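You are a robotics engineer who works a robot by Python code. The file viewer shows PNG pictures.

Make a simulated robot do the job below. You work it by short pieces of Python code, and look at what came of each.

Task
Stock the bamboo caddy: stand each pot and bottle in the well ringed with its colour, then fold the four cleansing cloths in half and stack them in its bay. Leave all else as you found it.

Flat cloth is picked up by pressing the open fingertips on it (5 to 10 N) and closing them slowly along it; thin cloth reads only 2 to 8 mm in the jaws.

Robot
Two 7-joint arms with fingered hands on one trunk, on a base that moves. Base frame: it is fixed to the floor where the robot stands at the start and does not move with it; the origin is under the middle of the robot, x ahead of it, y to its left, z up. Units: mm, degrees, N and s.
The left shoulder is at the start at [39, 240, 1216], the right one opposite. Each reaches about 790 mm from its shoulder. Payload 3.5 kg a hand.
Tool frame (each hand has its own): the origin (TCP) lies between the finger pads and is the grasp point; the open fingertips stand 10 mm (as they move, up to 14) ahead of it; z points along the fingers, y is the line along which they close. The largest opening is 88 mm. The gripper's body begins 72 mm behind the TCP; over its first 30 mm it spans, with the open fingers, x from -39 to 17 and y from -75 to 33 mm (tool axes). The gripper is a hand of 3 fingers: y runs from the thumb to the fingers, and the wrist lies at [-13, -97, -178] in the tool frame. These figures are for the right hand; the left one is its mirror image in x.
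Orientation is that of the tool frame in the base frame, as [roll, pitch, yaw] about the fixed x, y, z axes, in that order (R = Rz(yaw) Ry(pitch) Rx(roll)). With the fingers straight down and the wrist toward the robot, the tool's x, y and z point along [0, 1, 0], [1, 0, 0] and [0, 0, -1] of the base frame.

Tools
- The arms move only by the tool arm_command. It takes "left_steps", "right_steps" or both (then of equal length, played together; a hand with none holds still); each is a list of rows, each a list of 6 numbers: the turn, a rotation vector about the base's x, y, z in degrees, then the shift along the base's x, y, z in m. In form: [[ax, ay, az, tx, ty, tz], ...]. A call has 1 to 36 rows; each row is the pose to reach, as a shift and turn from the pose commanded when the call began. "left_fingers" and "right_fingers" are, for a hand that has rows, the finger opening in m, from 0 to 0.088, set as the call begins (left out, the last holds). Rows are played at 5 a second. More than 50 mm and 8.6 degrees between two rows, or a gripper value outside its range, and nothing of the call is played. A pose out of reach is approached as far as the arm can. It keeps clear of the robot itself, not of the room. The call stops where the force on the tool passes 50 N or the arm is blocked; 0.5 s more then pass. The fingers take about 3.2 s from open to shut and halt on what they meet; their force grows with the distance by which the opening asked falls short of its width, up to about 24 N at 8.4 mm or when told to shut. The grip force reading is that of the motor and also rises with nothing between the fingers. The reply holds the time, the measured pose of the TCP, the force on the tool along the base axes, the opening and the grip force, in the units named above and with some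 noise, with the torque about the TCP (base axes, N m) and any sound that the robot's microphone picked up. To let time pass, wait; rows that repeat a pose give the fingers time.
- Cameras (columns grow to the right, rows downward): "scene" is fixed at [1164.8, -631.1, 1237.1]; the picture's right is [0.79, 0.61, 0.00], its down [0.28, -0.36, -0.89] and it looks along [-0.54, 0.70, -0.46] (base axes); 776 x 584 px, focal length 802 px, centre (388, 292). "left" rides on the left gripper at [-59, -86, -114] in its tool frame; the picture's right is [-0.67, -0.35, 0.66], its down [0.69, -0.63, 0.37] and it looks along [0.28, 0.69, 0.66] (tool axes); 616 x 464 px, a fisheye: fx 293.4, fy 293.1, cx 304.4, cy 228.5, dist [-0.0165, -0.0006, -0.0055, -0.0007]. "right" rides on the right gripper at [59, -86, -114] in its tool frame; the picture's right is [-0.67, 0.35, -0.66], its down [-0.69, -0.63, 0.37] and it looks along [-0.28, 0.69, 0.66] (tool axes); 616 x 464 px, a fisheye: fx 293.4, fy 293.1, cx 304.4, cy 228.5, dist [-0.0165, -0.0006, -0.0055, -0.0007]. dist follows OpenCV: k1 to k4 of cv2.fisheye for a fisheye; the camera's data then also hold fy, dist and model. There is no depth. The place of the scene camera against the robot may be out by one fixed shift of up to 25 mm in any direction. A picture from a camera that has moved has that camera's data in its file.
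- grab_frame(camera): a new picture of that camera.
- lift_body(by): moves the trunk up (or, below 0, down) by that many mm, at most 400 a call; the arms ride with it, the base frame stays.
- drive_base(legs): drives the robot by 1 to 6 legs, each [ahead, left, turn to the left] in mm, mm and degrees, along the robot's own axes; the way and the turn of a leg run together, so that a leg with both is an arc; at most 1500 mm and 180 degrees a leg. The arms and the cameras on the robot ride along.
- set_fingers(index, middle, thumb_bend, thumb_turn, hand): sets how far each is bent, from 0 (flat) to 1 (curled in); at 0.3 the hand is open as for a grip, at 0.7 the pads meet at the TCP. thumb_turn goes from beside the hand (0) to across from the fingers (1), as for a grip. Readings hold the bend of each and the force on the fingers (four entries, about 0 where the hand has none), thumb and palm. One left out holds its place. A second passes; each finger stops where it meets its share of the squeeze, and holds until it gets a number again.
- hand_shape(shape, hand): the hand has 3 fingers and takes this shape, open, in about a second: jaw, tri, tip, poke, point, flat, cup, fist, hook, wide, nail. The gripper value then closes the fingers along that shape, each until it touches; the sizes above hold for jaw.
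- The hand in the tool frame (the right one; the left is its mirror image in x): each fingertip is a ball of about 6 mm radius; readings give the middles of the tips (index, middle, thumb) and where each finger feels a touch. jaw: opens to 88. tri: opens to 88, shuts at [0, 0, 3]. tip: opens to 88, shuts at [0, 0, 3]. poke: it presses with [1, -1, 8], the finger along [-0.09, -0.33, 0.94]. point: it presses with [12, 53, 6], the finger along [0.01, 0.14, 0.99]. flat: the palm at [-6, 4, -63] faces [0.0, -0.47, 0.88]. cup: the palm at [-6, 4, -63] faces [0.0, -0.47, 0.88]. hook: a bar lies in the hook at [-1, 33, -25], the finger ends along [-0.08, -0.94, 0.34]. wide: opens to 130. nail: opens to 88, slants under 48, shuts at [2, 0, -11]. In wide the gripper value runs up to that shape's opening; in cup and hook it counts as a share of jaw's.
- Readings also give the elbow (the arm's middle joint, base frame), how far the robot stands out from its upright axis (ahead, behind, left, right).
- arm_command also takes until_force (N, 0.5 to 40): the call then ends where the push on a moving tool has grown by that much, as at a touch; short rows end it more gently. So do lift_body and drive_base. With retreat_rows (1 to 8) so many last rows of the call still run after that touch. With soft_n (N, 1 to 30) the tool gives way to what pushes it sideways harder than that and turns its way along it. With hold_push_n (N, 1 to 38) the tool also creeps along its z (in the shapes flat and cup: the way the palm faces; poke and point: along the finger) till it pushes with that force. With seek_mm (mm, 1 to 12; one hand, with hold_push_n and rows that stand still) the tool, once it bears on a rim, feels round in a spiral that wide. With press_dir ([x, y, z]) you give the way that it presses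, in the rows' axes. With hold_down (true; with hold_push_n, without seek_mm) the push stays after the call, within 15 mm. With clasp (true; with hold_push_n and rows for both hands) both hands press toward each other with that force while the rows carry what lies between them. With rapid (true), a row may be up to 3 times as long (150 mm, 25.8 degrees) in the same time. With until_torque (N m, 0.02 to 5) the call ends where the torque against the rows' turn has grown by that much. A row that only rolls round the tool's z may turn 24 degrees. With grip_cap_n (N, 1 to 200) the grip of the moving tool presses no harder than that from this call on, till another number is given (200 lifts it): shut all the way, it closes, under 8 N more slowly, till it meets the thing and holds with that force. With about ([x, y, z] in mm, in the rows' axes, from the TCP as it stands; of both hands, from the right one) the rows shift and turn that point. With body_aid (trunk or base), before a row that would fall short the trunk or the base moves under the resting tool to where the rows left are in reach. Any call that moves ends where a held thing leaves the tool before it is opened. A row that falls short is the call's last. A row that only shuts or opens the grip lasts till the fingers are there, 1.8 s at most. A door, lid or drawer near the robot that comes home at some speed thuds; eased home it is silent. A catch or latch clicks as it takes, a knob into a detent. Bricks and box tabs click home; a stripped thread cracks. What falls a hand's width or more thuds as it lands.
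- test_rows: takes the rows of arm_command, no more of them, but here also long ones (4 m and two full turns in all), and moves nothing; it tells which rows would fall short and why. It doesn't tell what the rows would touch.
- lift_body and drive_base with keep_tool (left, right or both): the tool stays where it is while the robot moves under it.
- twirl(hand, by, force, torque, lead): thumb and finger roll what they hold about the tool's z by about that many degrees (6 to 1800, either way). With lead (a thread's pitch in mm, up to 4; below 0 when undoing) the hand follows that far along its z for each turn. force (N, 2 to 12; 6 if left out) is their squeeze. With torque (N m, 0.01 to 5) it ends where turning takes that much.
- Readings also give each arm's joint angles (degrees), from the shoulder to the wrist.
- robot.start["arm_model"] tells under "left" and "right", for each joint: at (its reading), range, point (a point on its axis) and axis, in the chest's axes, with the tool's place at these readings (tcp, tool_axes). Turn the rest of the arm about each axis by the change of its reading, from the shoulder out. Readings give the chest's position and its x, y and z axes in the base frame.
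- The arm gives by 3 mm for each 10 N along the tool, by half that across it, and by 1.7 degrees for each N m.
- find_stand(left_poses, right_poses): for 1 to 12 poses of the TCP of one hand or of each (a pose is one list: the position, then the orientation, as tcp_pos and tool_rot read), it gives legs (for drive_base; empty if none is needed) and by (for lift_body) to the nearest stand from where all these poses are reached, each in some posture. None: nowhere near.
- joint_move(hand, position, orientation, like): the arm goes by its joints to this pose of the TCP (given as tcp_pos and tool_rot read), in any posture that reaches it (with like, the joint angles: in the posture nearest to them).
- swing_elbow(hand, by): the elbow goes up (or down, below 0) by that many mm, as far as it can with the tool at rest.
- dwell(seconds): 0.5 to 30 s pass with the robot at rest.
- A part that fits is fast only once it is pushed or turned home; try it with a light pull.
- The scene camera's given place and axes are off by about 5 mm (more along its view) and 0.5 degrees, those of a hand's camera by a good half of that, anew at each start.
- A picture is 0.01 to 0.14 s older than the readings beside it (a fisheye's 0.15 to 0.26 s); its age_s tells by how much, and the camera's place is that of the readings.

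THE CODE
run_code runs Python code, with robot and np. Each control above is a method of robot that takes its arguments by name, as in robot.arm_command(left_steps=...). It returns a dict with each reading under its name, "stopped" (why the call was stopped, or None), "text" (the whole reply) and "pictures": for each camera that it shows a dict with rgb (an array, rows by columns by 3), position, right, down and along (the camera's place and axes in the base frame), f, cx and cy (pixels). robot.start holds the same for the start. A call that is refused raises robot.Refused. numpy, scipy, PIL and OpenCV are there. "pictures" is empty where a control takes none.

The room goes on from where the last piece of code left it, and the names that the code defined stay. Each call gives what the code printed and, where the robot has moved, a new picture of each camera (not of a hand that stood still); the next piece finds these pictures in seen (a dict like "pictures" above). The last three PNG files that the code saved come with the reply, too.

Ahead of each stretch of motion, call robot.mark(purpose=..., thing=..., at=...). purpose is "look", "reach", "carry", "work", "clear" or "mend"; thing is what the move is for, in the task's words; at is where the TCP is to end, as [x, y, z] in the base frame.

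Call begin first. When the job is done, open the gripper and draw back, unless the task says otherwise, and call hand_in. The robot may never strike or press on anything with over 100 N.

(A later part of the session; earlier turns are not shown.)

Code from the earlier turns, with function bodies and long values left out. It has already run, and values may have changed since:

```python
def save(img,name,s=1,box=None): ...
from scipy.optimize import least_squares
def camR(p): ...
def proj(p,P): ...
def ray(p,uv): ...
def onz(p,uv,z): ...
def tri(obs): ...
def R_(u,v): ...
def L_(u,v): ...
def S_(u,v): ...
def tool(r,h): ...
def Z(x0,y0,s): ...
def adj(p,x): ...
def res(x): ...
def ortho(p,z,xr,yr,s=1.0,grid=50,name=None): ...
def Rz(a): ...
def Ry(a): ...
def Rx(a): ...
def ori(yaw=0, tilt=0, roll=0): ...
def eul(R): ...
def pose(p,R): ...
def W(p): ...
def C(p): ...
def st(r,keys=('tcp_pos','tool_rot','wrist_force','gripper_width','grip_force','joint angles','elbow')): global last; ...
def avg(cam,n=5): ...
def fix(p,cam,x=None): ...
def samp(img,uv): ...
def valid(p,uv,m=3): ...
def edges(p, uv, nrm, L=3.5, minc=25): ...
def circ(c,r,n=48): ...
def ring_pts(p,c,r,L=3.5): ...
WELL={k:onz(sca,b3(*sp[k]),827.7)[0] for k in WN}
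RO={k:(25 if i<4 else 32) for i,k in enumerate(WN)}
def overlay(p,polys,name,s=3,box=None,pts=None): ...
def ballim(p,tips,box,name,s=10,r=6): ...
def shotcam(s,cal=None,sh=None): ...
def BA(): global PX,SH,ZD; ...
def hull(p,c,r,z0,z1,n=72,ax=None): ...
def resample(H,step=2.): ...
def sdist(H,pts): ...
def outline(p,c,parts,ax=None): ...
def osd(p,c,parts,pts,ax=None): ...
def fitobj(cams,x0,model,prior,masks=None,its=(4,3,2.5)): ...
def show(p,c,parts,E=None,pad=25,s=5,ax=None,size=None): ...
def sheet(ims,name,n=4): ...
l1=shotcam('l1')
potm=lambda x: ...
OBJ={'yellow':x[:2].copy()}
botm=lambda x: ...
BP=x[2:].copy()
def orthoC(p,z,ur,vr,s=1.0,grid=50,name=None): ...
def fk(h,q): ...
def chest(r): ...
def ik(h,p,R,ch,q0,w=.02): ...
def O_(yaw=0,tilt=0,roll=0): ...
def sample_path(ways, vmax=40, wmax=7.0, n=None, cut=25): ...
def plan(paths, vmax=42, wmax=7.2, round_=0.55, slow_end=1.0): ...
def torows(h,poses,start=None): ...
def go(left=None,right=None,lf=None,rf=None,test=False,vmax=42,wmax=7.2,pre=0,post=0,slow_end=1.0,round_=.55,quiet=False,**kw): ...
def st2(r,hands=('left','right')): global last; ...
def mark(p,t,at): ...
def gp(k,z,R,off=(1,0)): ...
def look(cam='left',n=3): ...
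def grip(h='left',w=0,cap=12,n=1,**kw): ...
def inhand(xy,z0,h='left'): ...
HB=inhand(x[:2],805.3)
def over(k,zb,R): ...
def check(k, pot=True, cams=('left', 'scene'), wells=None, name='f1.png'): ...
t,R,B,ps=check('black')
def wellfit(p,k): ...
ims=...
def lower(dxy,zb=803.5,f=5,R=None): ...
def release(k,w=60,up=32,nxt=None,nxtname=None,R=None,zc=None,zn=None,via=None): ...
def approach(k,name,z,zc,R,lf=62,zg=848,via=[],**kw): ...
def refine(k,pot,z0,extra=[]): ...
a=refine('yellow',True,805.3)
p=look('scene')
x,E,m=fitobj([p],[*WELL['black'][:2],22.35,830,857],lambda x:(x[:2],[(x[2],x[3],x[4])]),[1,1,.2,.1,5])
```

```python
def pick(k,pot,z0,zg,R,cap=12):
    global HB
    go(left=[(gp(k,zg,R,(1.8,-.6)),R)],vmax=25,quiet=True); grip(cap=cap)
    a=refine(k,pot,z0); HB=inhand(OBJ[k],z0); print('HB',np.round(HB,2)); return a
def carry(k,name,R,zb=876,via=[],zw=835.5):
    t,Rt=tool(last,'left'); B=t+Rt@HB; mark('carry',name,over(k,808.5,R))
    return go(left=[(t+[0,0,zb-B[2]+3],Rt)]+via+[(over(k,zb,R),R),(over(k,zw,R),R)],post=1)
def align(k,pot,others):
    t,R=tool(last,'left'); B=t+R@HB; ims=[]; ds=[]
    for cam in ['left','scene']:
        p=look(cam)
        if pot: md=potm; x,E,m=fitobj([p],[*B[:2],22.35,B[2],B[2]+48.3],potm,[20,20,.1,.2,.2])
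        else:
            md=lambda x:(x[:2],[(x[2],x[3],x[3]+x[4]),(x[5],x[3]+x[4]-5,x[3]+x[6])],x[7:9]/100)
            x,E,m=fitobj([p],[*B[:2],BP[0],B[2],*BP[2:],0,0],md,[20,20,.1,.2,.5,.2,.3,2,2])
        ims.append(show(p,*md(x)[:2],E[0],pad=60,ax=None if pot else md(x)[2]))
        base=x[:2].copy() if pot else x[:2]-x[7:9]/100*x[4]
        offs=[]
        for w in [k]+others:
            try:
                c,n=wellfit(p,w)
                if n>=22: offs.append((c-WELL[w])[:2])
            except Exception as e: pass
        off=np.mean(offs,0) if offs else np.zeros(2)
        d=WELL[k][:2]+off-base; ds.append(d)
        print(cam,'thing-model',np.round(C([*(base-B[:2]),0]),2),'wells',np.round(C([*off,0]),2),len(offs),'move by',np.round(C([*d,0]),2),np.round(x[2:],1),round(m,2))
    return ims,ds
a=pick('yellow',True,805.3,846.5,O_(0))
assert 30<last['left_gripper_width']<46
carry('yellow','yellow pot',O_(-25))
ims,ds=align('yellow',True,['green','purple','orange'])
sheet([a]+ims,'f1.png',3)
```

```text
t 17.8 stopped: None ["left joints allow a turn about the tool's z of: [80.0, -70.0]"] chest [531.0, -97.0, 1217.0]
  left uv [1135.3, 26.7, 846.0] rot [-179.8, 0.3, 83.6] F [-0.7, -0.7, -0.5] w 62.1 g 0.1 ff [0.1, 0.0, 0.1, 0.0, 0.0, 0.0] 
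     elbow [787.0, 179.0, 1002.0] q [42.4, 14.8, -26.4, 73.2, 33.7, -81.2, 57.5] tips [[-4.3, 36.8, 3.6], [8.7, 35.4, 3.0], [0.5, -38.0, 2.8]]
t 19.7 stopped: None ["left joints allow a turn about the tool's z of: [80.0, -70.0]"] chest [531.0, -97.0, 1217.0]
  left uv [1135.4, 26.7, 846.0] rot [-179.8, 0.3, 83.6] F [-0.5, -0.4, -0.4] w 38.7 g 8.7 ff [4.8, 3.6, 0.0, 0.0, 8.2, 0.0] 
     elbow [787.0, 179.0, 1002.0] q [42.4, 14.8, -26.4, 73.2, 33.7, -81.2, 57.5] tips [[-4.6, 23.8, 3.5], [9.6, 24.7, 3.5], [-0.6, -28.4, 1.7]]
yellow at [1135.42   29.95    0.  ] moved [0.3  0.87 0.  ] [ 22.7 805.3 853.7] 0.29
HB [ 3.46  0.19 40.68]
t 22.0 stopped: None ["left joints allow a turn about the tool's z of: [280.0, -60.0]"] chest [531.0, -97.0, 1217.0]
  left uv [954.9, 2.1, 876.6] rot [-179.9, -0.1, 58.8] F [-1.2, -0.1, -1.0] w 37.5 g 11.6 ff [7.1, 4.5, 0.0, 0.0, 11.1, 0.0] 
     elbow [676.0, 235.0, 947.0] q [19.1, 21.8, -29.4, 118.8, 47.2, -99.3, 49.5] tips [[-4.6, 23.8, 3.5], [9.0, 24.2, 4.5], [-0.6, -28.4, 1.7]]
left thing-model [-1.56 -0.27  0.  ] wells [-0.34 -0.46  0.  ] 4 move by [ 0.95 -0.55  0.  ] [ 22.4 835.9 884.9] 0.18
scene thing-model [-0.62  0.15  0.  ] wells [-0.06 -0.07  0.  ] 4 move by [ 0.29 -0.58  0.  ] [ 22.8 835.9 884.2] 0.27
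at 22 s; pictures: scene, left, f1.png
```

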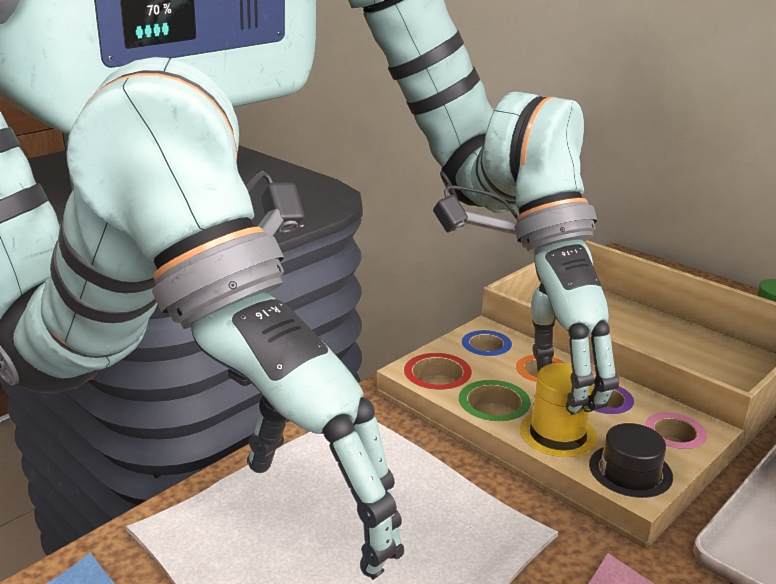

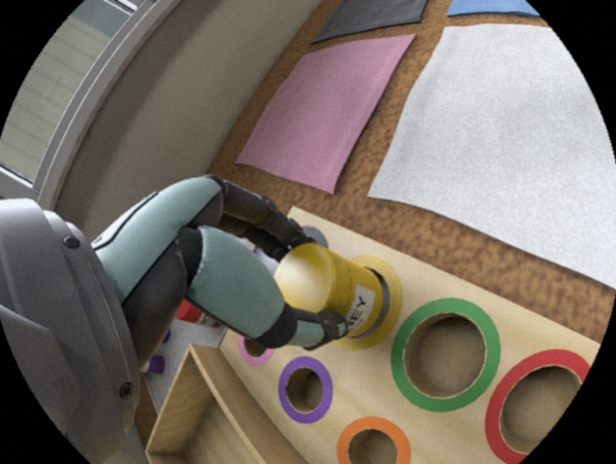

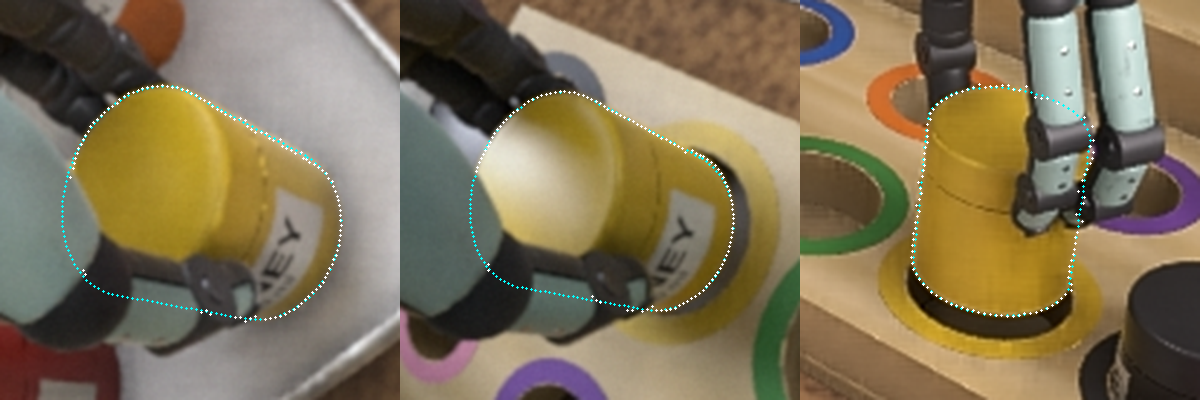

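```python
def seated(lo=804,hi=812):
    t,Rt=tool(last,'left'); z=(t+Rt@HB)[2]; assert lo<z<hi, z
r=lower(np.mean(ds,0),805); seated()
release('yellow pot',56)
r=approach('green','green pot',882,905,O_(25),zg=843)
a=refine('green',True,801.7)
sheet([a],'f1.png',1)
```

```text
t 24.1 stopped: stopped in row 7 (left hand): the force on the tool changed by as much as was asked; the commanded pose now lies on the row's line, as far along as the tool got ["left joints allow a turn about the tool's z of: [280.0, -60.0]", "stopped in row 7 (left hand): the force on the tool changed by as much as was asked; the commanded pose now lies on the row's line, as far along as the tool got"] chest [531.0, -97.0, 1217.0]
  left uv [955.8, 1.4, 850.1] rot [180.0, -0.1, 58.8] F [-1.6, -0.2, -0.4] w 37.8 g 11.5 ff [7.1, 4.8, 0.0, 0.0, 11.3, 0.0] 
     elbow [667.0, 237.0, 945.0] q [17.6, 22.1, -31.2, 115.3, 43.1, -92.4, 46.6] tips [[-4.6, 23.8, 3.5], [9.0, 24.2, 4.5], [-0.6, -28.4, 1.7]]
base now [957.4   4.5 809.4]
t 25.4 stopped: None ["left joints allow a turn about the tool's z of: [280.0, -60.0]"] chest [530.0, -97.0, 1217.0]
  left uv [955.2, 1.6, 849.6] rot [180.0, -0.1, 58.8] F [-1.9, -0.4, -1.3] w 54.9 g 0.1 ff [0.0, 0.3, 0.0, 0.0, 0.0, 0.0] 
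     elbow [666.0, 237.0, 945.0] q [17.5, 22.2, -31.2, 115.3, 43.0, -92.3, 46.6] tips [[-5.3, 33.6, 2.3], [8.4, 34.2, 4.2], [0.5, -34.8, 3.5]]
t 28.5 stopped: None ["left joints allow a turn about the tool's z of: [140.0, -130.0]"] chest [531.0, -96.0, 1217.0]
  left uv [999.2, 376.4, 881.4] rot [-179.8, -0.3, 108.3] F [-1.3, 0.0, 0.7] w 61.8 g 0.0 ff [0.0, 0.1, 0.0, 0.0, 0.0, 0.1] 
     elbow [627.0, 339.0, 992.0] q [9.6, 40.2, 8.7, 100.3, 50.8, -89.9, 53.2] tips [[-5.8, 37.2, 3.1], [8.7, 36.6, 3.3], [-0.4, -37.5, 3.1]]
green at [997.07 378.24   0.  ] moved [-1.17  1.77  0.  ] [ 23.1 801.7 848.3] 0.2
at 28 s; pictures: scene, left, f1.png
```

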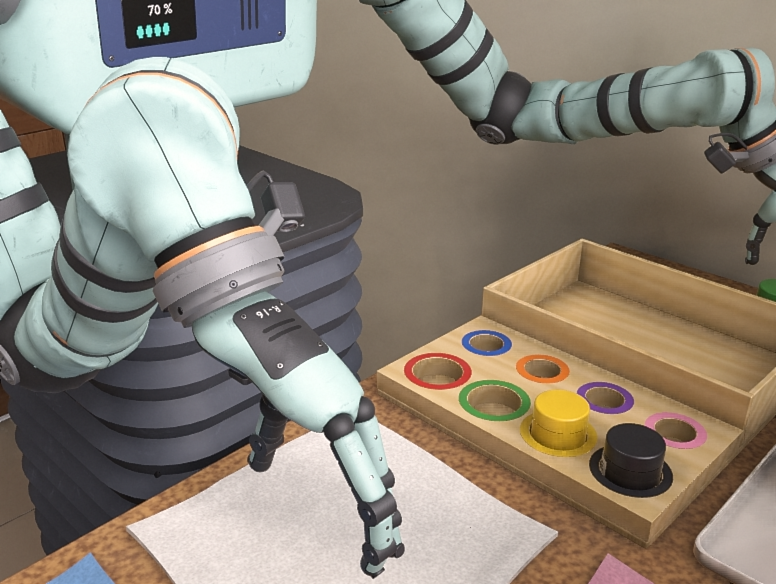

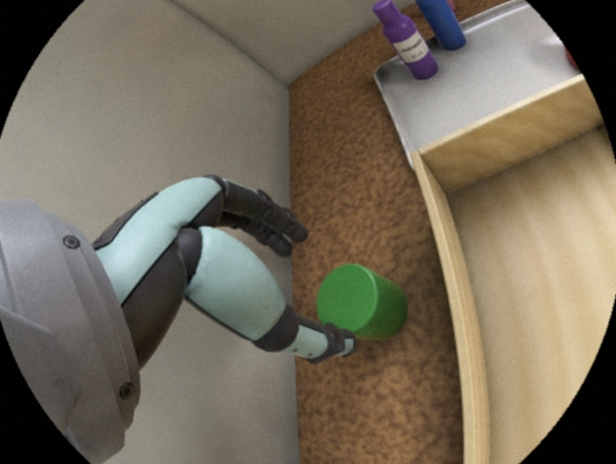

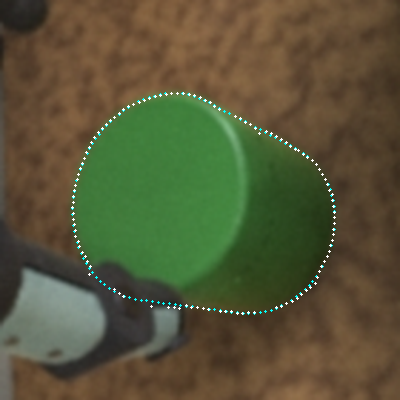

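```python
pg=look()
md=lambda x:(x[:2],[(x[2],x[3],x[3]+48.3)])
x,E,m=fitobj([pg,l1],[*OBJ['green'],22.4,802],md,[20,20,.3,3]); print(C([*x[:2],0]),x[2:],m); OBJ['green']=x[:2].copy()
ims=[show(pg,*md(x),E[0],pad=40)]
for k,uv in [('purple',(424,68)),('blue',(452,40))]:
    X=onz(pg,uv,806)[0]
    x,E,m=fitobj([pg],[*X[:2],BP[0],805.3,*BP[2:]],botm,[20,20,.1,.3,.5,.2,.3],its=(5,4,3,2.5)); print(k,C([*x[:2],0]),x[2:],m); OBJ[k]=x[:2].copy()
    ims+=[show(pg,*botm(x),E[0]),show(l1,*botm(x))]
sheet(ims,'f2.png',5)
a=pick('green',True,802,843,O_(25))
assert 30<last['left_gripper_width']<46
carry('green','green pot',O_(-25),zb=880)
ims,ds=align('green',True,['red','blue','orange'])
sheet([a]+ims,'f1.png',3)
```

```text
[997.99505221 379.7302669    0.        ] [ 23.30478422 797.89396558] 0.2824583582825394
purple [1215.20279769  270.05801021    0.        ] [ 15.4777709  805.32324845  64.80810082  10.54472702  89.60348304] 0.3193839070309261
blue [1238.05170831  221.36983056    0.        ] [ 15.47565048 805.29404648  64.93102443  10.49754733  89.39721637] 0.2232477073017849
t 29.4 stopped: None ["left joints allow a turn about the tool's z of: [120.0, -130.0]"] chest [530.0, -96.0, 1217.0]
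  left uv [999.4, 378.1, 842.8] rot [179.7, 0.0, 108.3] F [-1.8, -1.2, -1.0] w 61.8 g 0.1 ff [0.0, 0.0, 0.1, 0.1, 0.0, 0.0] 
     elbow [620.0, 331.0, 983.0] q [8.1, 38.3, 6.7, 95.8, 45.4, -81.0, 49.6] tips [[-5.8, 37.2, 3.1], [8.7, 36.6, 3.3], [-0.4, -37.5, 3.1]]
t 31.3 stopped: None ["left joints allow a turn about the tool's z of: [120.0, -130.0]"] chest [531.0, -96.0, 1217.0]
  left uv [999.6, 378.0, 843.0] rot [179.7, 0.0, 108.3] F [-1.6, -0.9, -1.0] w 38.4 g 12.1 ff [8.4, 4.0, 0.0, 0.0, 12.2, 0.0] 
     elbow [620.0, 331.0, 983.0] q [8.1, 38.3, 6.7, 95.8, 45.4, -81.0, 49.6] tips [[-5.4, 24.7, 3.0], [8.5, 24.2, 3.2], [-0.4, -26.5, 1.6]]
green at [998.98 378.91   0.  ] moved [ 0.98 -0.82  0.  ] [ 22.4 802.  850.8] 0.28
HB [ 1.11 -0.43 41.  ]
t 34.6 stopped: None ["left joints allow a turn about the tool's z of: [300.0, -60.0]"] chest [530.0, -97.0, 1217.0]
  left uv [886.4, 3.2, 877.3] rot [-180.0, 0.0, 58.8] F [-1.5, -0.6, -1.6] w 37.5 g 11.8 ff [7.6, 4.0, 0.0, 0.1, 11.7, 0.0] 
     elbow [630.0, 252.0, 940.0] q [10.7, 24.8, -34.1, 131.4, 43.9, -103.1, 55.7] tips [[-5.4, 24.7, 3.0], [8.5, 24.2, 3.2], [1.1, -26.8, 2.3]]
left thing-model [-0.23  0.28  0.  ] wells [-0.15 -0.7   0.  ] 4 move by [0.37 0.36 0.  ] [ 22.6 836.3 884.6] 0.23
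scene thing-model [ 0.83 -0.3   0.  ] wells [ 0.04 -0.05  0.  ] 4 move by [-0.5   1.59  0.  ] [ 22.7 836.3 884.6] 0.24
at 35 s; pictures: scene, left, f2.png, f1.png
```

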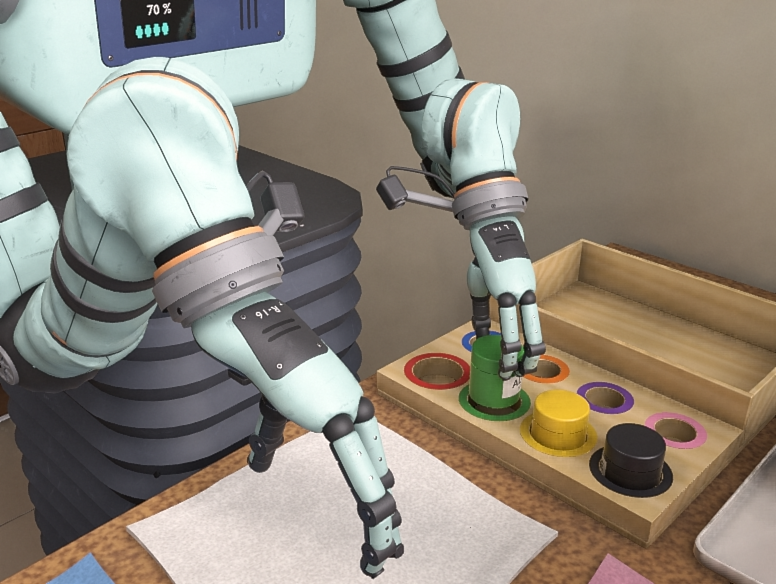

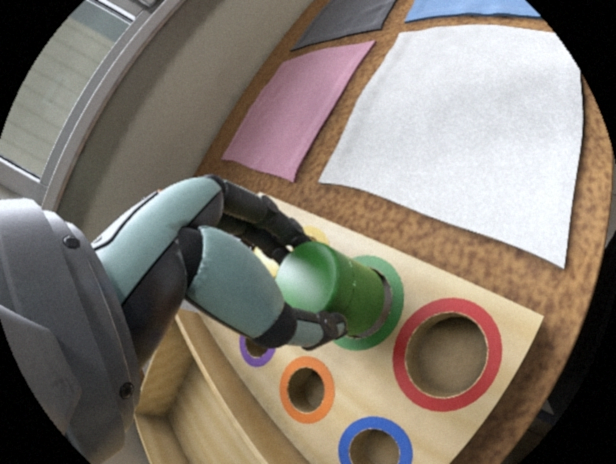

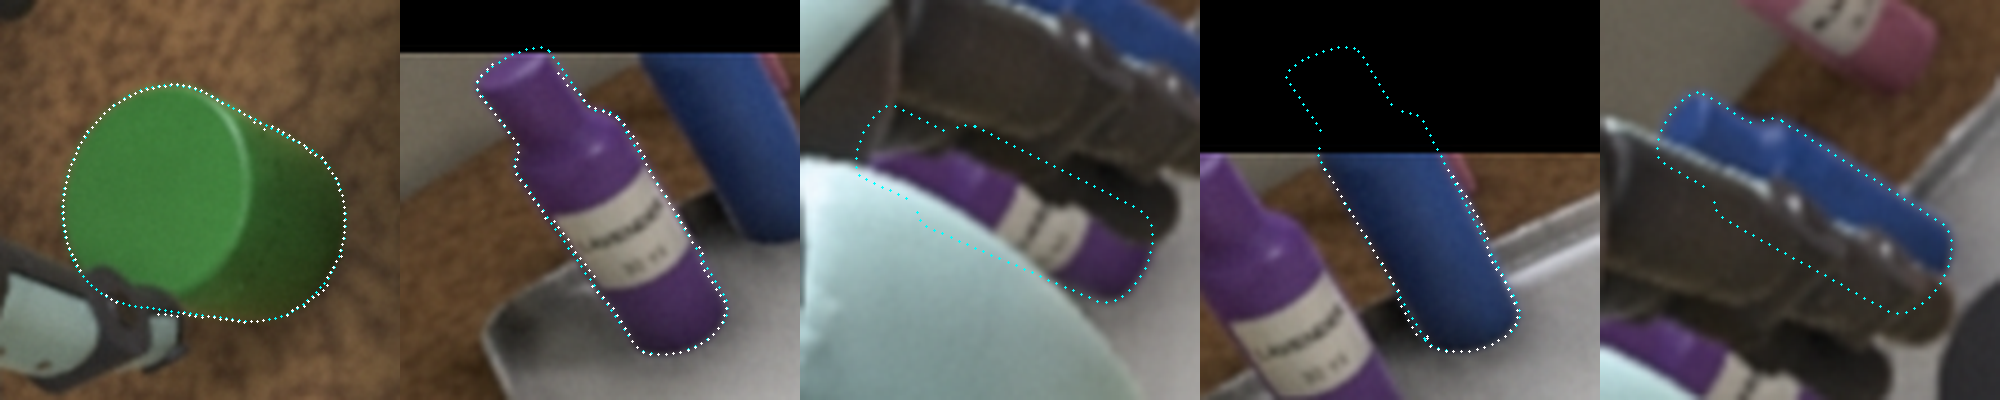

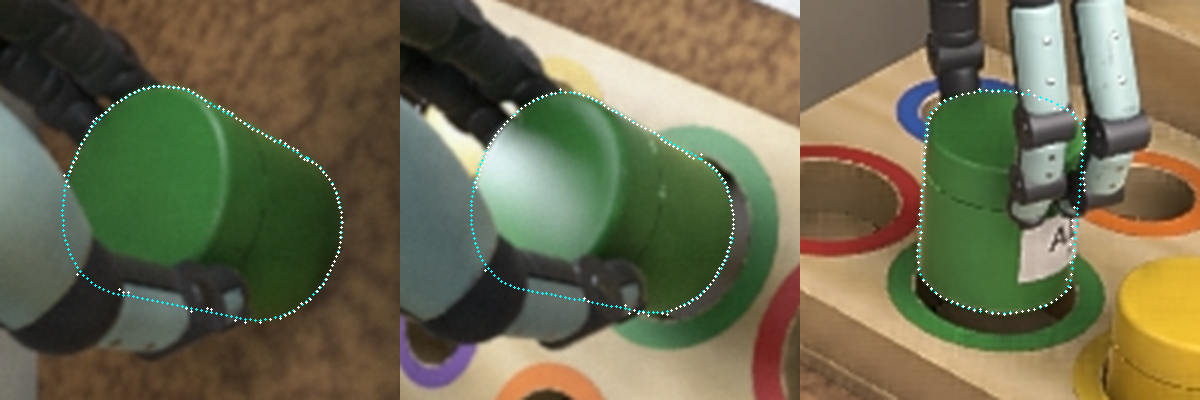

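```python
WV=[look()]  # keep this view of the cloths
r=lower(np.mean(ds,0),805); seated()
release('green pot',56)
r=approach('red','red pot',882,900,O_(0),zg=846.5)
a0=refine('red',True,805.3)
a=pick('red',True,805.3,846.5,O_(0))
assert 30<last['left_gripper_width']<46
carry('red','red pot',O_(-25),zb=880)
ims,ds=align('red',True,['blue','orange'])
sheet([a0,a]+ims,'f1.png',4)
```

```text
t 36.7 stopped: stopped in row 7 (left hand): the force on the tool changed by as much as was asked; the commanded pose now lies on the row's line, as far along as the tool got ["left joints allow a turn about the tool's z of: [300.0, -60.0]", "stopped in row 7 (left hand): the force on the tool changed by as much as was asked; the commanded pose now lies on the row's line, as far along as the tool got"] chest [530.0, -97.0, 1217.0]
  left uv [886.7, 4.5, 851.4] rot [-180.0, 0.0, 58.9] F [-1.6, -0.1, -2.3] w 37.5 g 11.0 ff [7.8, 3.7, 0.0, 0.0, 11.4, 0.1] 
     elbow [620.0, 259.0, 940.0] q [9.0, 26.1, -35.8, 128.0, 39.2, -95.4, 52.8] tips [[-5.4, 24.7, 3.0], [8.5, 24.2, 3.2], [1.1, -28.4, 1.8]]
base now [886.8   5.7 810.4]
t 37.8 stopped: None ["left joints allow a turn about the tool's z of: [300.0, -60.0]"] chest [530.0, -97.0, 1217.0]
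  left uv [885.9, 4.8, 851.0] rot [-180.0, 0.0, 58.8] F [-1.5, 0.1, -1.9] w 55.5 g 0.1 ff [0.0, 0.5, 0.0, 0.0, 0.0, 0.0] 
     elbow [619.0, 259.0, 940.0] q [8.9, 26.2, -35.8, 128.0, 39.2, -95.3, 52.8] tips [[-5.7, 33.8, 3.8], [9.8, 33.3, 3.5], [0.8, -34.6, 3.6]]
t 40.5 stopped: None ["left joints allow a turn about the tool's z of: [90.0, -90.0]"] chest [531.0, -97.0, 1217.0]
  left uv [1135.8, 108.0, 881.2] rot [-180.0, 0.2, 83.2] F [-1.5, 0.3, -0.1] w 62.1 g 0.1 ff [0.0, 0.0, 0.0, 0.1, 0.1, 0.0] 
     elbow [775.0, 227.0, 1005.0] q [39.3, 23.0, -18.7, 81.0, 42.8, -85.8, 50.3] tips [[-5.0, 36.9, 4.6], [9.6, 37.5, 3.4], [0.2, -38.0, 2.4]]
red at [1134.61  108.68    0.  ] moved [ 0.11 -0.73  0.  ] [ 22.4 805.3 853.7] 0.21
t 41.5 stopped: None ["left joints allow a turn about the tool's z of: [80.0, -90.0]"] chest [531.0, -97.0, 1217.0]
  left uv [1134.9, 106.5, 847.2] rot [-180.0, 0.1, 83.7] F [-0.6, -0.4, 0.3] w 62.1 g 0.1 ff [0.0, 0.1, 0.0, 0.0, 0.0, 0.0] 
     elbow [770.0, 224.0, 998.0] q [37.9, 22.0, -20.5, 76.9, 38.9, -79.2, 49.0] tips [[-5.0, 36.9, 4.6], [9.6, 37.5, 3.4], [0.2, -38.0, 2.4]]
t 43.3 stopped: None ["left joints allow a turn about the tool's z of: [80.0, -90.0]"] chest [531.0, -97.0, 1217.0]
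  left uv [1135.1, 106.6, 847.1] rot [-180.0, 0.1, 83.7] F [-0.8, -0.4, 0.4] w 39.0 g 8.4 ff [5.3, 3.3, 0.0, 0.1, 8.5, 0.1] 
     elbow [770.0, 224.0, 998.0] q [37.9, 22.0, -20.5, 76.9, 38.9, -79.2, 49.0] tips [[-4.9, 24.1, 2.3], [10.2, 24.8, 3.3], [0.1, -27.3, 1.9]]
red at [1135.03  109.66    0.  ] moved [0.42 0.98 0.  ] [ 22.4 805.3 854.2] 0.26
HB [ 3.15 -0.09 41.79]
t 46.8 stopped: None ['left hand out of reach, approached as far as the arm can: row 11 (row 11: joint 4 at its end (1 is at the shoulder); short by 17.0 mm and 1.0 degrees)', "left joints allow a turn about the tool's z of: [320.0, -30.0]"] chest [530.0, -97.0, 1218.0]
  left uv [841.5, 12.3, 919.6] rot [-179.7, -0.2, 60.6] F [-0.7, -1.0, -1.8] w 37.5 g 11.7 ff [7.0, 4.5, 0.0, 0.1, 11.3, 0.0] 
     elbow [572.0, 184.0, 917.0] q [0.3, 10.3, -27.2, 143.8, 45.4, -122.8, 51.2] tips [[-4.9, 24.1, 2.3], [8.6, 24.1, 2.8], [-1.2, -26.9, 2.6]]
left thing-model [-0.78 -0.57  0.  ] wells [ 0.04 -0.01  0.  ] 3 move by [-24.11  -8.7    0.  ] [ 22.4 877.8 926.7] 0.24
scene thing-model [-0.62  0.19  0.  ] wells [-0.03 -0.04  0.  ] 3 move by [-24.35  -9.49   0.  ] [ 22.6 877.8 926.1] 0.26
at 47 s; pictures: scene, left, f1.png
```

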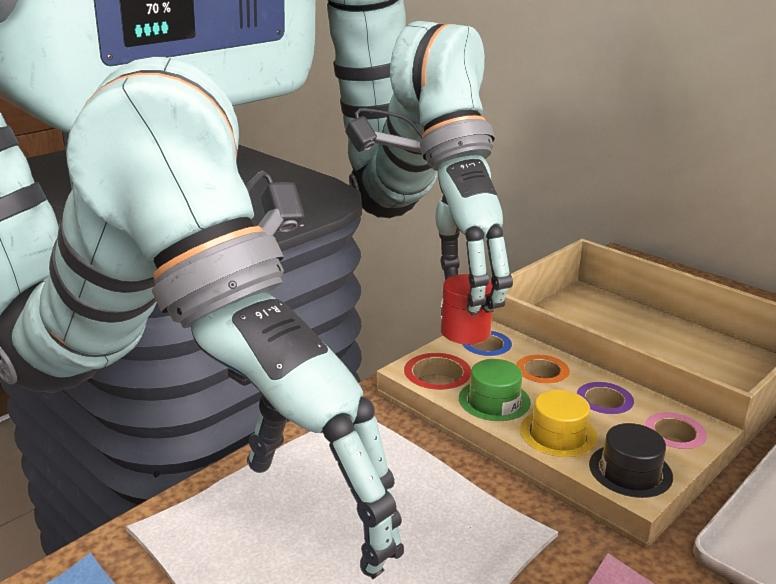

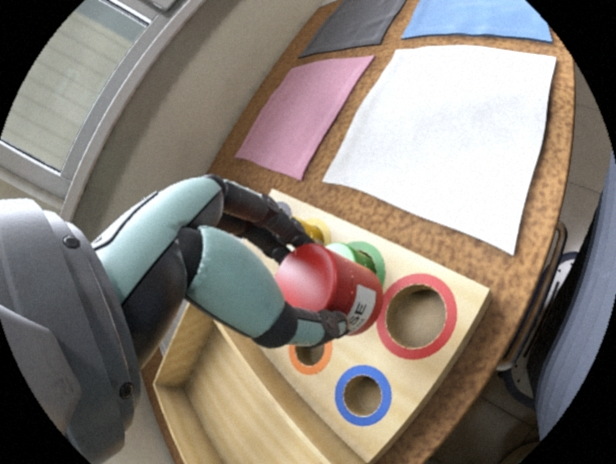

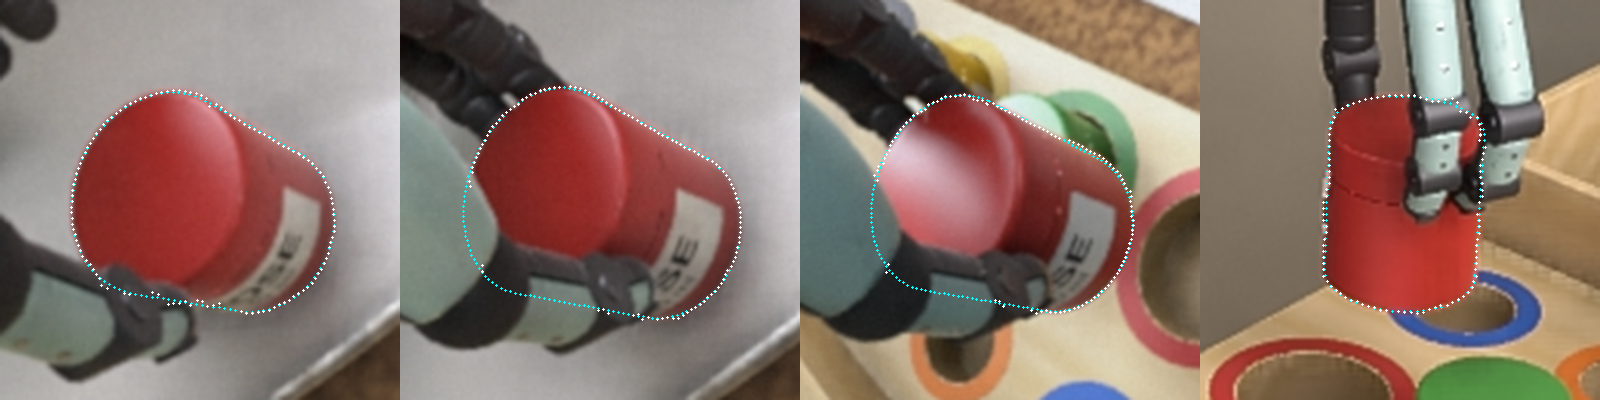

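```python
WV.append(look())
ch=chest(last); q0=np.array(last['left_joint angles'])
print(ik('left',*tool(last,'left'),ch,q0,.002)[0].round(1))
for yaw in [-45,-25,-10,0]:
    print(yaw,[ik('left',over('red',zb,O_(yaw)),O_(yaw),ch,q0,.002)[0][3].round(1) for zb in (860,850,836,809)])
R=O_(-15)
way=[(over('red',852,R)+W([8,0,0]),R),(over('red',835.5,R),R)]
go(left=way,test=True,vmax=20);
for yaw in [-90,-70,-50,-25,0]:
    print('blue',yaw,[(lambda a:(a[0][3].round(1),round(a[1])))(ik('left',np.r_[WELL['blue'][:2],z],O_(yaw),ch,q0,.002)) for z in (920,895,865)])
```

```text
[   0.4   10.5  -27.   143.2   45.5 -122.2   50.9]
-45 [np.float64(142.7), np.float64(141.4), np.float64(139.5), np.float64(135.5)]
-25 [np.float64(144.0), np.float64(143.1), np.float64(141.1), np.float64(137.1)]
-10 [np.float64(143.7), np.float64(142.4), np.float64(140.5), np.float64(136.6)]
0 [np.float64(142.4), np.float64(141.1), np.float64(139.2), np.float64(135.4)]
4 rows: every row is in reach
left fingertips at the last pose, as now bent (base frame): [[832.0, -103.0, 874.0], [837.0, -90.0, 874.0], [786.0, -80.0, 874.0]]
blue -90 [(np.float64(132.1), 0), (np.float64(129.4), 0), (np.float64(125.7), 0)]
blue -70 [(np.float64(138.4), 0), (np.float64(135.5), 0), (np.float64(131.6), 0)]
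blue -50 [(np.float64(144.0), 1), (np.float64(141.1), 0), (np.float64(137.0), 0)]
blue -25 [(np.float64(144.0), 22), (np.float64(144.0), 8), (np.float64(141.7), 0)]
blue 0 [(np.float64(144.0), 26), (np.float64(144.0), 11), (np.float64(142.7), 0)]
at 47 s; pictures: scene
```

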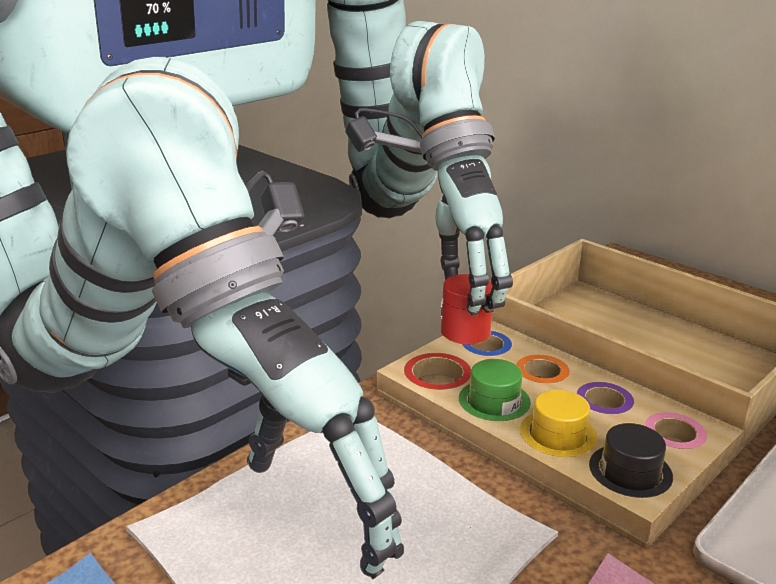

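```python
R=O_(-23)
mark('carry','red pot',over('red',809,R))
go(left=[(over('red',852,R)+W([9,0,0]),R),(over('red',835.5,R),R)],vmax=20,post=1)
ims,ds=align('red',True,['blue','orange'])
sheet(ims,'f1.png',2)
```

```text
t 48.3 stopped: None ["left joints allow a turn about the tool's z of: [310.0, -40.0]"] chest [530.0, -97.0, 1218.0]
  left uv [816.1, 3.3, 877.4] rot [179.9, -0.1, 60.6] F [-1.0, -0.1, -1.6] w 37.8 g 12.5 ff [7.0, 4.7, 0.0, 0.0, 11.3, 0.1] 
     elbow [539.0, 222.0, 925.0] q [-5.2, 18.4, -35.7, 141.8, 32.8, -106.0, 50.2] tips [[-4.9, 24.1, 2.3], [8.6, 24.1, 2.8], [-1.2, -26.9, 2.6]]
left thing-model [-1.   -0.42  0.  ] wells [-0.26  0.37  0.  ] 3 move by [1.   0.75 0.  ] [ 22.4 835.6 884.2] 0.17
scene thing-model [-0.59 -0.53  0.  ] wells [-0.05 -0.05  0.  ] 3 move by [0.8  0.44 0.  ] [ 22.8 835.6 883.9] 0.22
at 48 s; pictures: scene, left, f1.png
```

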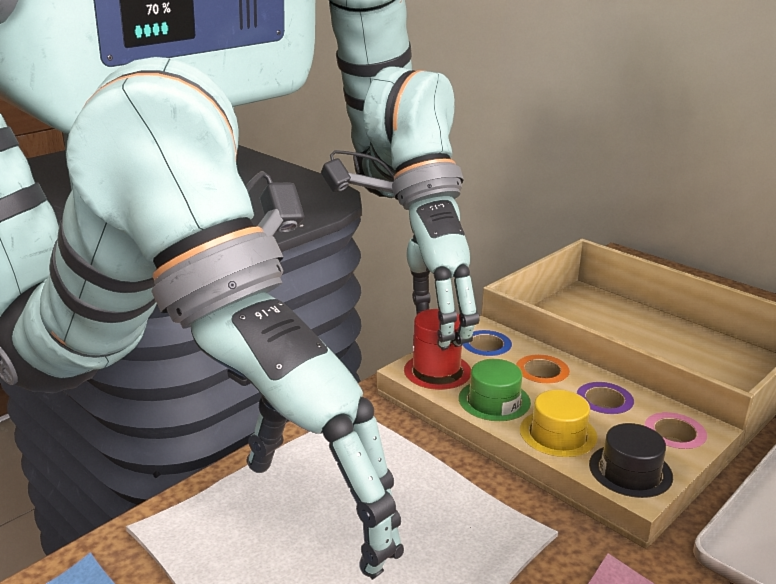

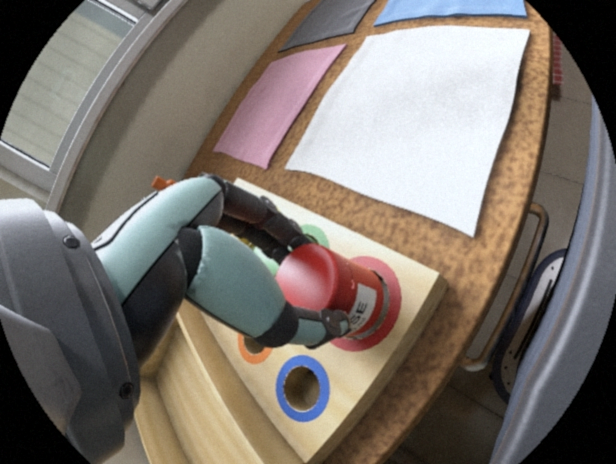

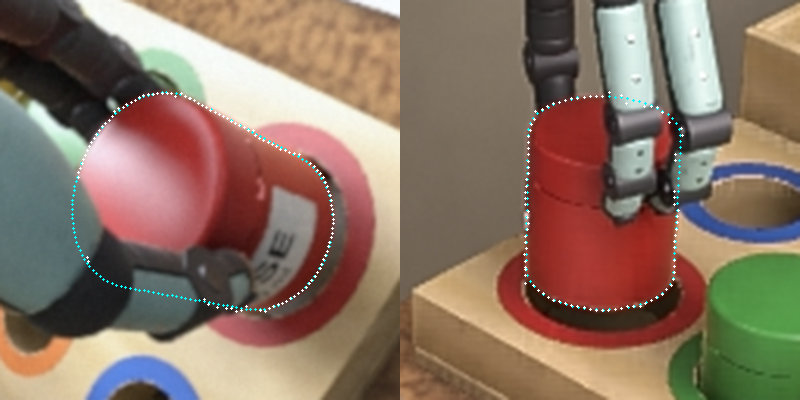

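```python
WV.append(look())
r=lower(np.mean(ds,0),805); seated()
release('red pot',56)
t,Rt=tool(last,'left')
for yaw,tilt in [(7,0),(7,5)]:
    R=O_(yaw,tilt); g=gp('blue',914,R)
    go(left=[(np.r_[t[:2],886],Rt),(W([950,80,915]),O_(-10)),(g,R),(gp('blue',862,R),R)],test=True)
```

```text
t 50.4 stopped: stopped in row 7 (left hand): the force on the tool changed by as much as was asked; the commanded pose now lies on the row's line, as far along as the tool got ["left joints allow a turn about the tool's z of: [310.0, -30.0]", "stopped in row 7 (left hand): the force on the tool changed by as much as was asked; the commanded pose now lies on the row's line, as far along as the tool got"] chest [530.0, -97.0, 1217.0]
  left uv [816.9, 3.6, 851.2] rot [179.9, -0.1, 60.6] F [-1.2, -0.6, -0.2] w 37.8 g 11.8 ff [7.4, 5.2, 0.0, 0.1, 12.0, 0.1] 
     elbow [534.0, 235.0, 930.0] q [-6.2, 21.1, -37.2, 137.8, 28.5, -97.4, 48.6] tips [[-4.9, 24.1, 2.3], [9.5, 25.2, 3.3], [1.5, -27.3, 1.7]]
base now [818.2   6.6 809.4]
t 51.6 stopped: None ["left joints allow a turn about the tool's z of: [310.0, -30.0]"] chest [529.0, -97.0, 1218.0]
  left uv [816.7, 3.7, 851.1] rot [179.9, -0.1, 60.6] F [-1.7, -0.1, -0.7] w 55.5 g 0.0 ff [0.0, 0.5, 0.0, 0.0, 0.0, 0.0] 
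     elbow [534.0, 235.0, 930.0] q [-6.2, 21.1, -37.2, 137.8, 28.5, -97.4, 48.6] tips [[-5.2, 33.4, 4.4], [8.4, 33.4, 2.8], [0.0, -34.0, 3.0]]
15 rows: every row is in reach
left fingertips at the last pose, as now bent (base frame): [[1289.0, 74.0, 858.0], [1289.0, 88.0, 859.0], [1221.0, 79.0, 859.0]]
15 rows: every row is in reach
left fingertips at the last pose, as now bent (base frame): [[1289.0, 74.0, 861.0], [1289.0, 88.0, 862.0], [1221.0, 79.0, 856.0]]
at 52 s; pictures: scene, left
```

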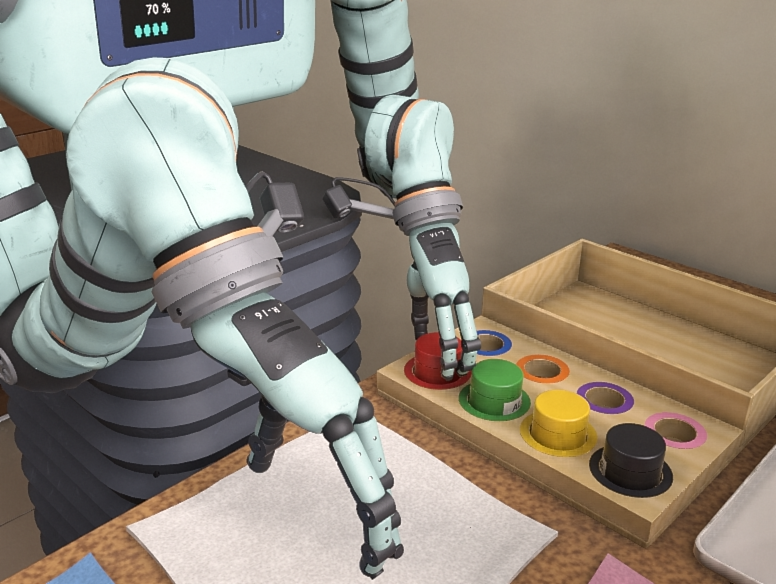

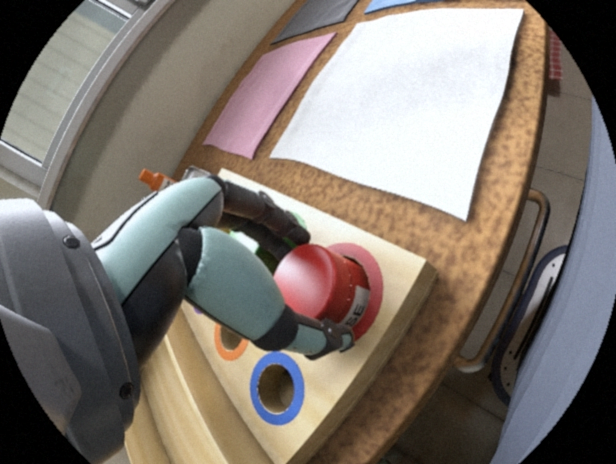

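```python
R=O_(7); g=gp('blue',916,R)
mark('reach','blue bottle',gp('blue',862,R))
go(left=[(np.r_[t[:2],889],Rt),(W([950,80,922]),O_(-10)),(g,R)],lf=52,post=1,round_=.4)
a=refine('blue',False,805.3,[pg])
sheet([a],'f1.png',1)
```

```text
t 54.9 stopped: None ["left joints allow a turn about the tool's z of: [20.0, -40.0]"] chest [531.0, -97.0, 1218.0]
  left uv [1238.9, 220.4, 915.6] rot [-179.9, 0.1, 90.1] F [-1.8, -0.9, -1.4] w 51.9 g 0.0 ff [0.0, 0.0, 0.0, 0.0, 0.1, 0.0] 
     elbow [852.0, 210.0, 1101.0] q [61.0, 24.0, -5.7, 37.4, 39.5, -67.6, 26.5] tips [[-5.1, 32.3, 3.8], [9.4, 31.3, 3.4], [-0.5, -32.4, 2.6]]
blue at [1238.71  221.72    0.  ] moved [0.66 0.35 0.  ] [ 15.4 805.3  64.9  10.4  90.5] 0.34
at 55 s; pictures: scene, left, f1.png
```

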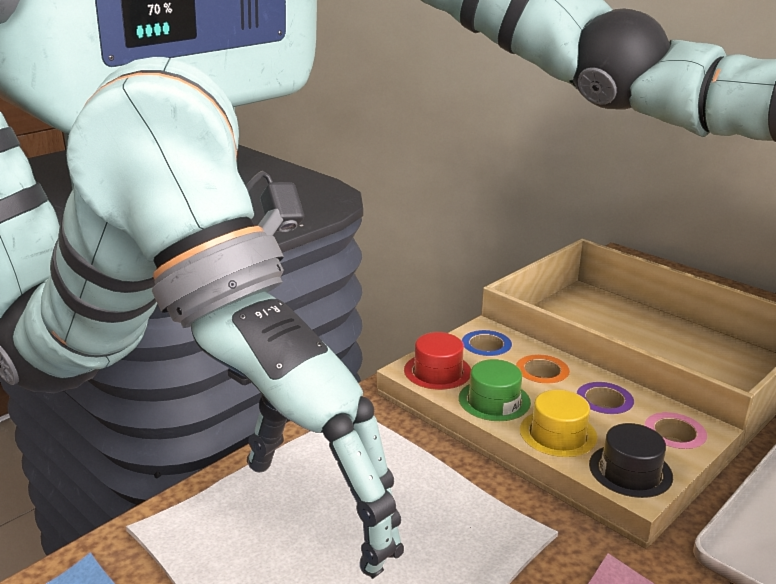

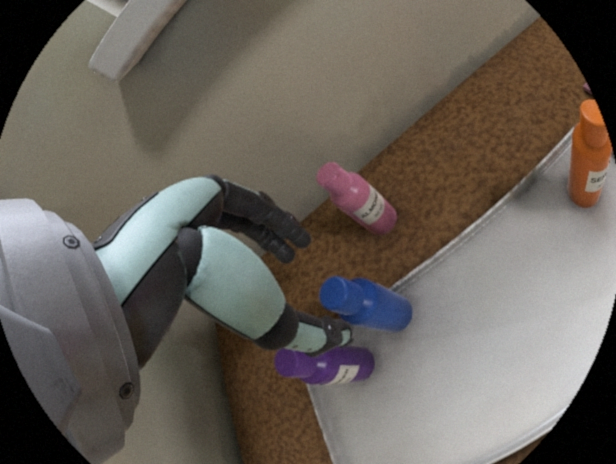

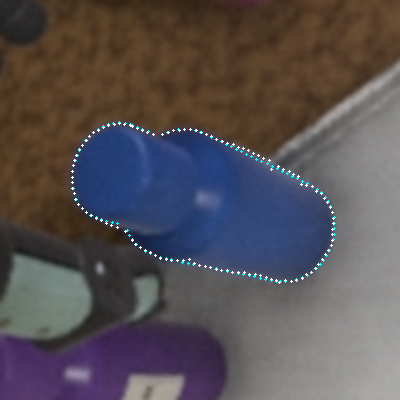

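```python
pb=look(); ims=[]
for k,z0,cs in [('purple',805.3,[pb,pg]),('pink',802,[pb,l1]),('orange',805.3,[pb,l1])]:
    x,E,m=fitobj(cs,[*OBJ[k],BP[0],z0,*BP[2:]],botm,[20,20,.1,.5,.5,.2,.3],its=(5,4,3,2.5)); print(k,C([*x[:2],0]),x[2:],m); OBJ[k]=x[:2].copy(); ims.append(show(pb,*botm(x),E[0]))
a=pick('blue',False,805.3,863,O_(7))
t,Rt=tool(last,'left')
R=O_(-75)
way=[(t+[0,0,70],Rt),(over('blue',874,O_(-60))+W([90,10,0]),O_(-60)),(over('blue',866,R),R),(over('blue',835.5,R),R)]
go(left=way,test=True)
sheet(ims+[a],'f1.png',4)
```

```text
purple [1215.37039952  270.27785592    0.        ] [ 15.24008732 805.35001855  64.89892586  10.47430908  90.76731152] 0.37148283813748245
pink [1330.74389788  192.44874064    0.        ] [ 16.68284987 798.80313408  63.60058949  10.53089403  90.17143788] 0.321097546888524
orange [1218.27254534   30.72892226    0.        ] [ 15.39408363 805.3607155   65.05413558  10.52911382  89.4848093 ] 0.28290159285334143
t 57.0 stopped: None ["left joints allow a turn about the tool's z of: [0.0, -10.0]"] chest [532.0, -97.0, 1217.0]
  left uv [1241.0, 220.8, 862.6] rot [-179.9, 0.0, 90.7] F [-0.8, -0.5, -1.5] w 51.9 g 0.1 ff [0.0, 0.1, 0.1, 0.0, 0.0, 0.0] 
     elbow [868.0, 185.0, 1125.0] q [67.4, 21.6, -10.8, 14.5, 39.5, -48.2, 16.6] tips [[-5.1, 32.3, 3.8], [9.4, 31.3, 3.4], [-0.5, -32.4, 2.6]]
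t 59.2 stopped: None ["left joints allow a turn about the tool's z of: [0.0, -10.0]"] chest [532.0, -97.0, 1217.0]
  left uv [1241.0, 220.6, 862.2] rot [-179.9, 0.0, 90.6] F [-0.8, -0.8, -1.2] w 24.6 g 12.2 ff [8.2, 3.3, 0.0, 0.0, 12.2, 0.1] 
     elbow [868.0, 185.0, 1125.0] q [67.4, 21.6, -10.8, 14.5, 39.6, -48.2, 16.6] tips [[-5.1, 16.6, 3.2], [9.4, 15.6, 2.9], [0.5, -21.4, 1.5]]
blue at [1240.25  221.73    0.  ] moved [1.54 0.01 0.  ] [ 16.1 805.3  64.9  11.1  90.5] 0.33
HB [ 1.21 -0.51 56.9 ]
16 rows: every row is in reach
left fingertips at the last pose, as now bent (base frame): [[817.0, -31.0, 891.0], [832.0, -28.0, 891.0], [817.0, 7.0, 891.0]]
at 59 s; pictures: scene, left, f1.png
```

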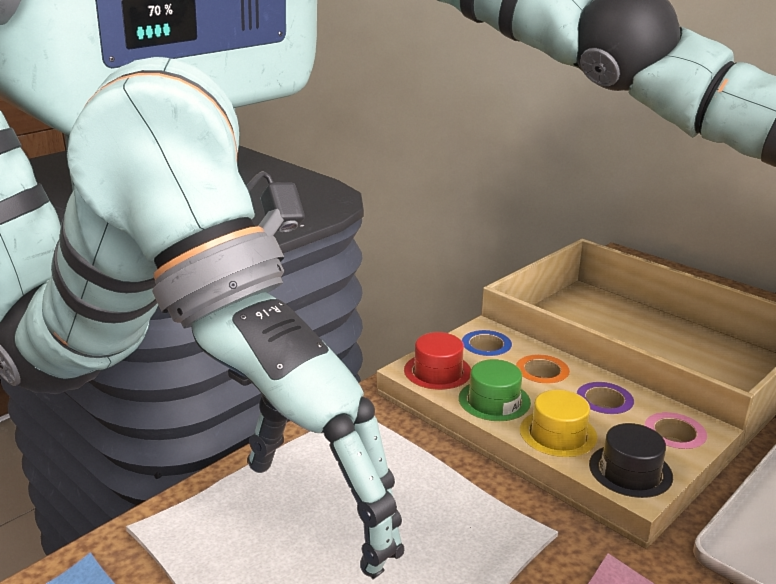

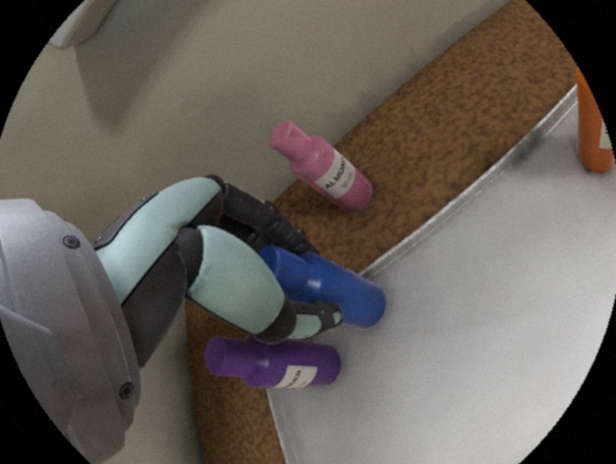

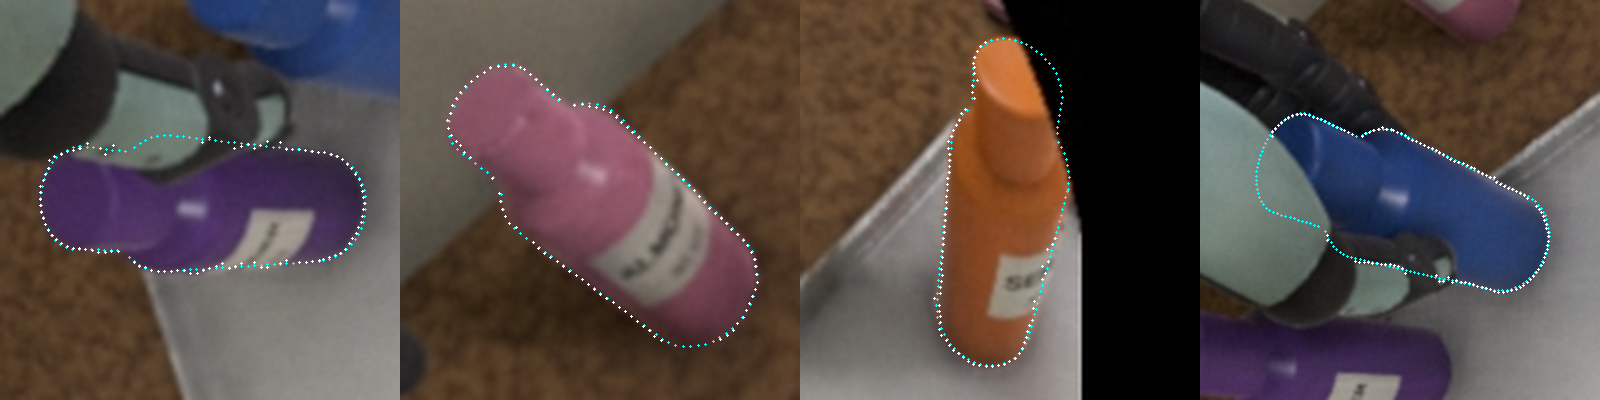

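```python
pb2=look()
mark('carry','blue bottle',over('blue',809,R))
way=[(t+[0,0,75],Rt),(over('blue',878,O_(-60))+W([90,10,0]),O_(-60)),(over('blue',870,R),R),(over('blue',835.5,R),R)]
go(left=way,post=1,round_=.45)
ims,ds=align('blue',False,['orange','purple'])
sheet(ims,'f1.png',2)
```

```text
t 62.7 stopped: None ["left joints allow a turn about the tool's z of: [240.0, -30.0]"] chest [530.0, -97.0, 1218.0]
  left uv [816.0, 79.6, 893.4] rot [180.0, 0.0, 8.7] F [-0.6, -0.4, -0.8] w 24.6 g 11.7 ff [8.0, 3.3, 0.1, 0.0, 12.0, 0.1] 
     elbow [568.0, 295.0, 955.0] q [-1.3, 31.1, -8.6, 135.2, 94.9, -110.3, -1.8] tips [[-5.1, 16.6, 3.2], [9.4, 15.6, 2.9], [0.5, -21.4, 1.5]]
left thing-model [-0.77  1.1   0.  ] wells [-1.63 -0.36  0.  ] 3 move by [ 0.85 -1.05  0.  ] [ 15.6 836.5  65.   10.5  90.9  -1.1  -1.4] 0.23
scene thing-model [0.24 1.07 0.  ] wells [-0.04 -0.03  0.  ] 3 move by [ 1.43 -0.7   0.  ] [ 1.550e+01  8.365e+02  6.500e+01  1.050e+01  8.940e+01 -9.000e-01
  7.000e-01] 0.23
at 63 s; pictures: scene, left, f1.png
```

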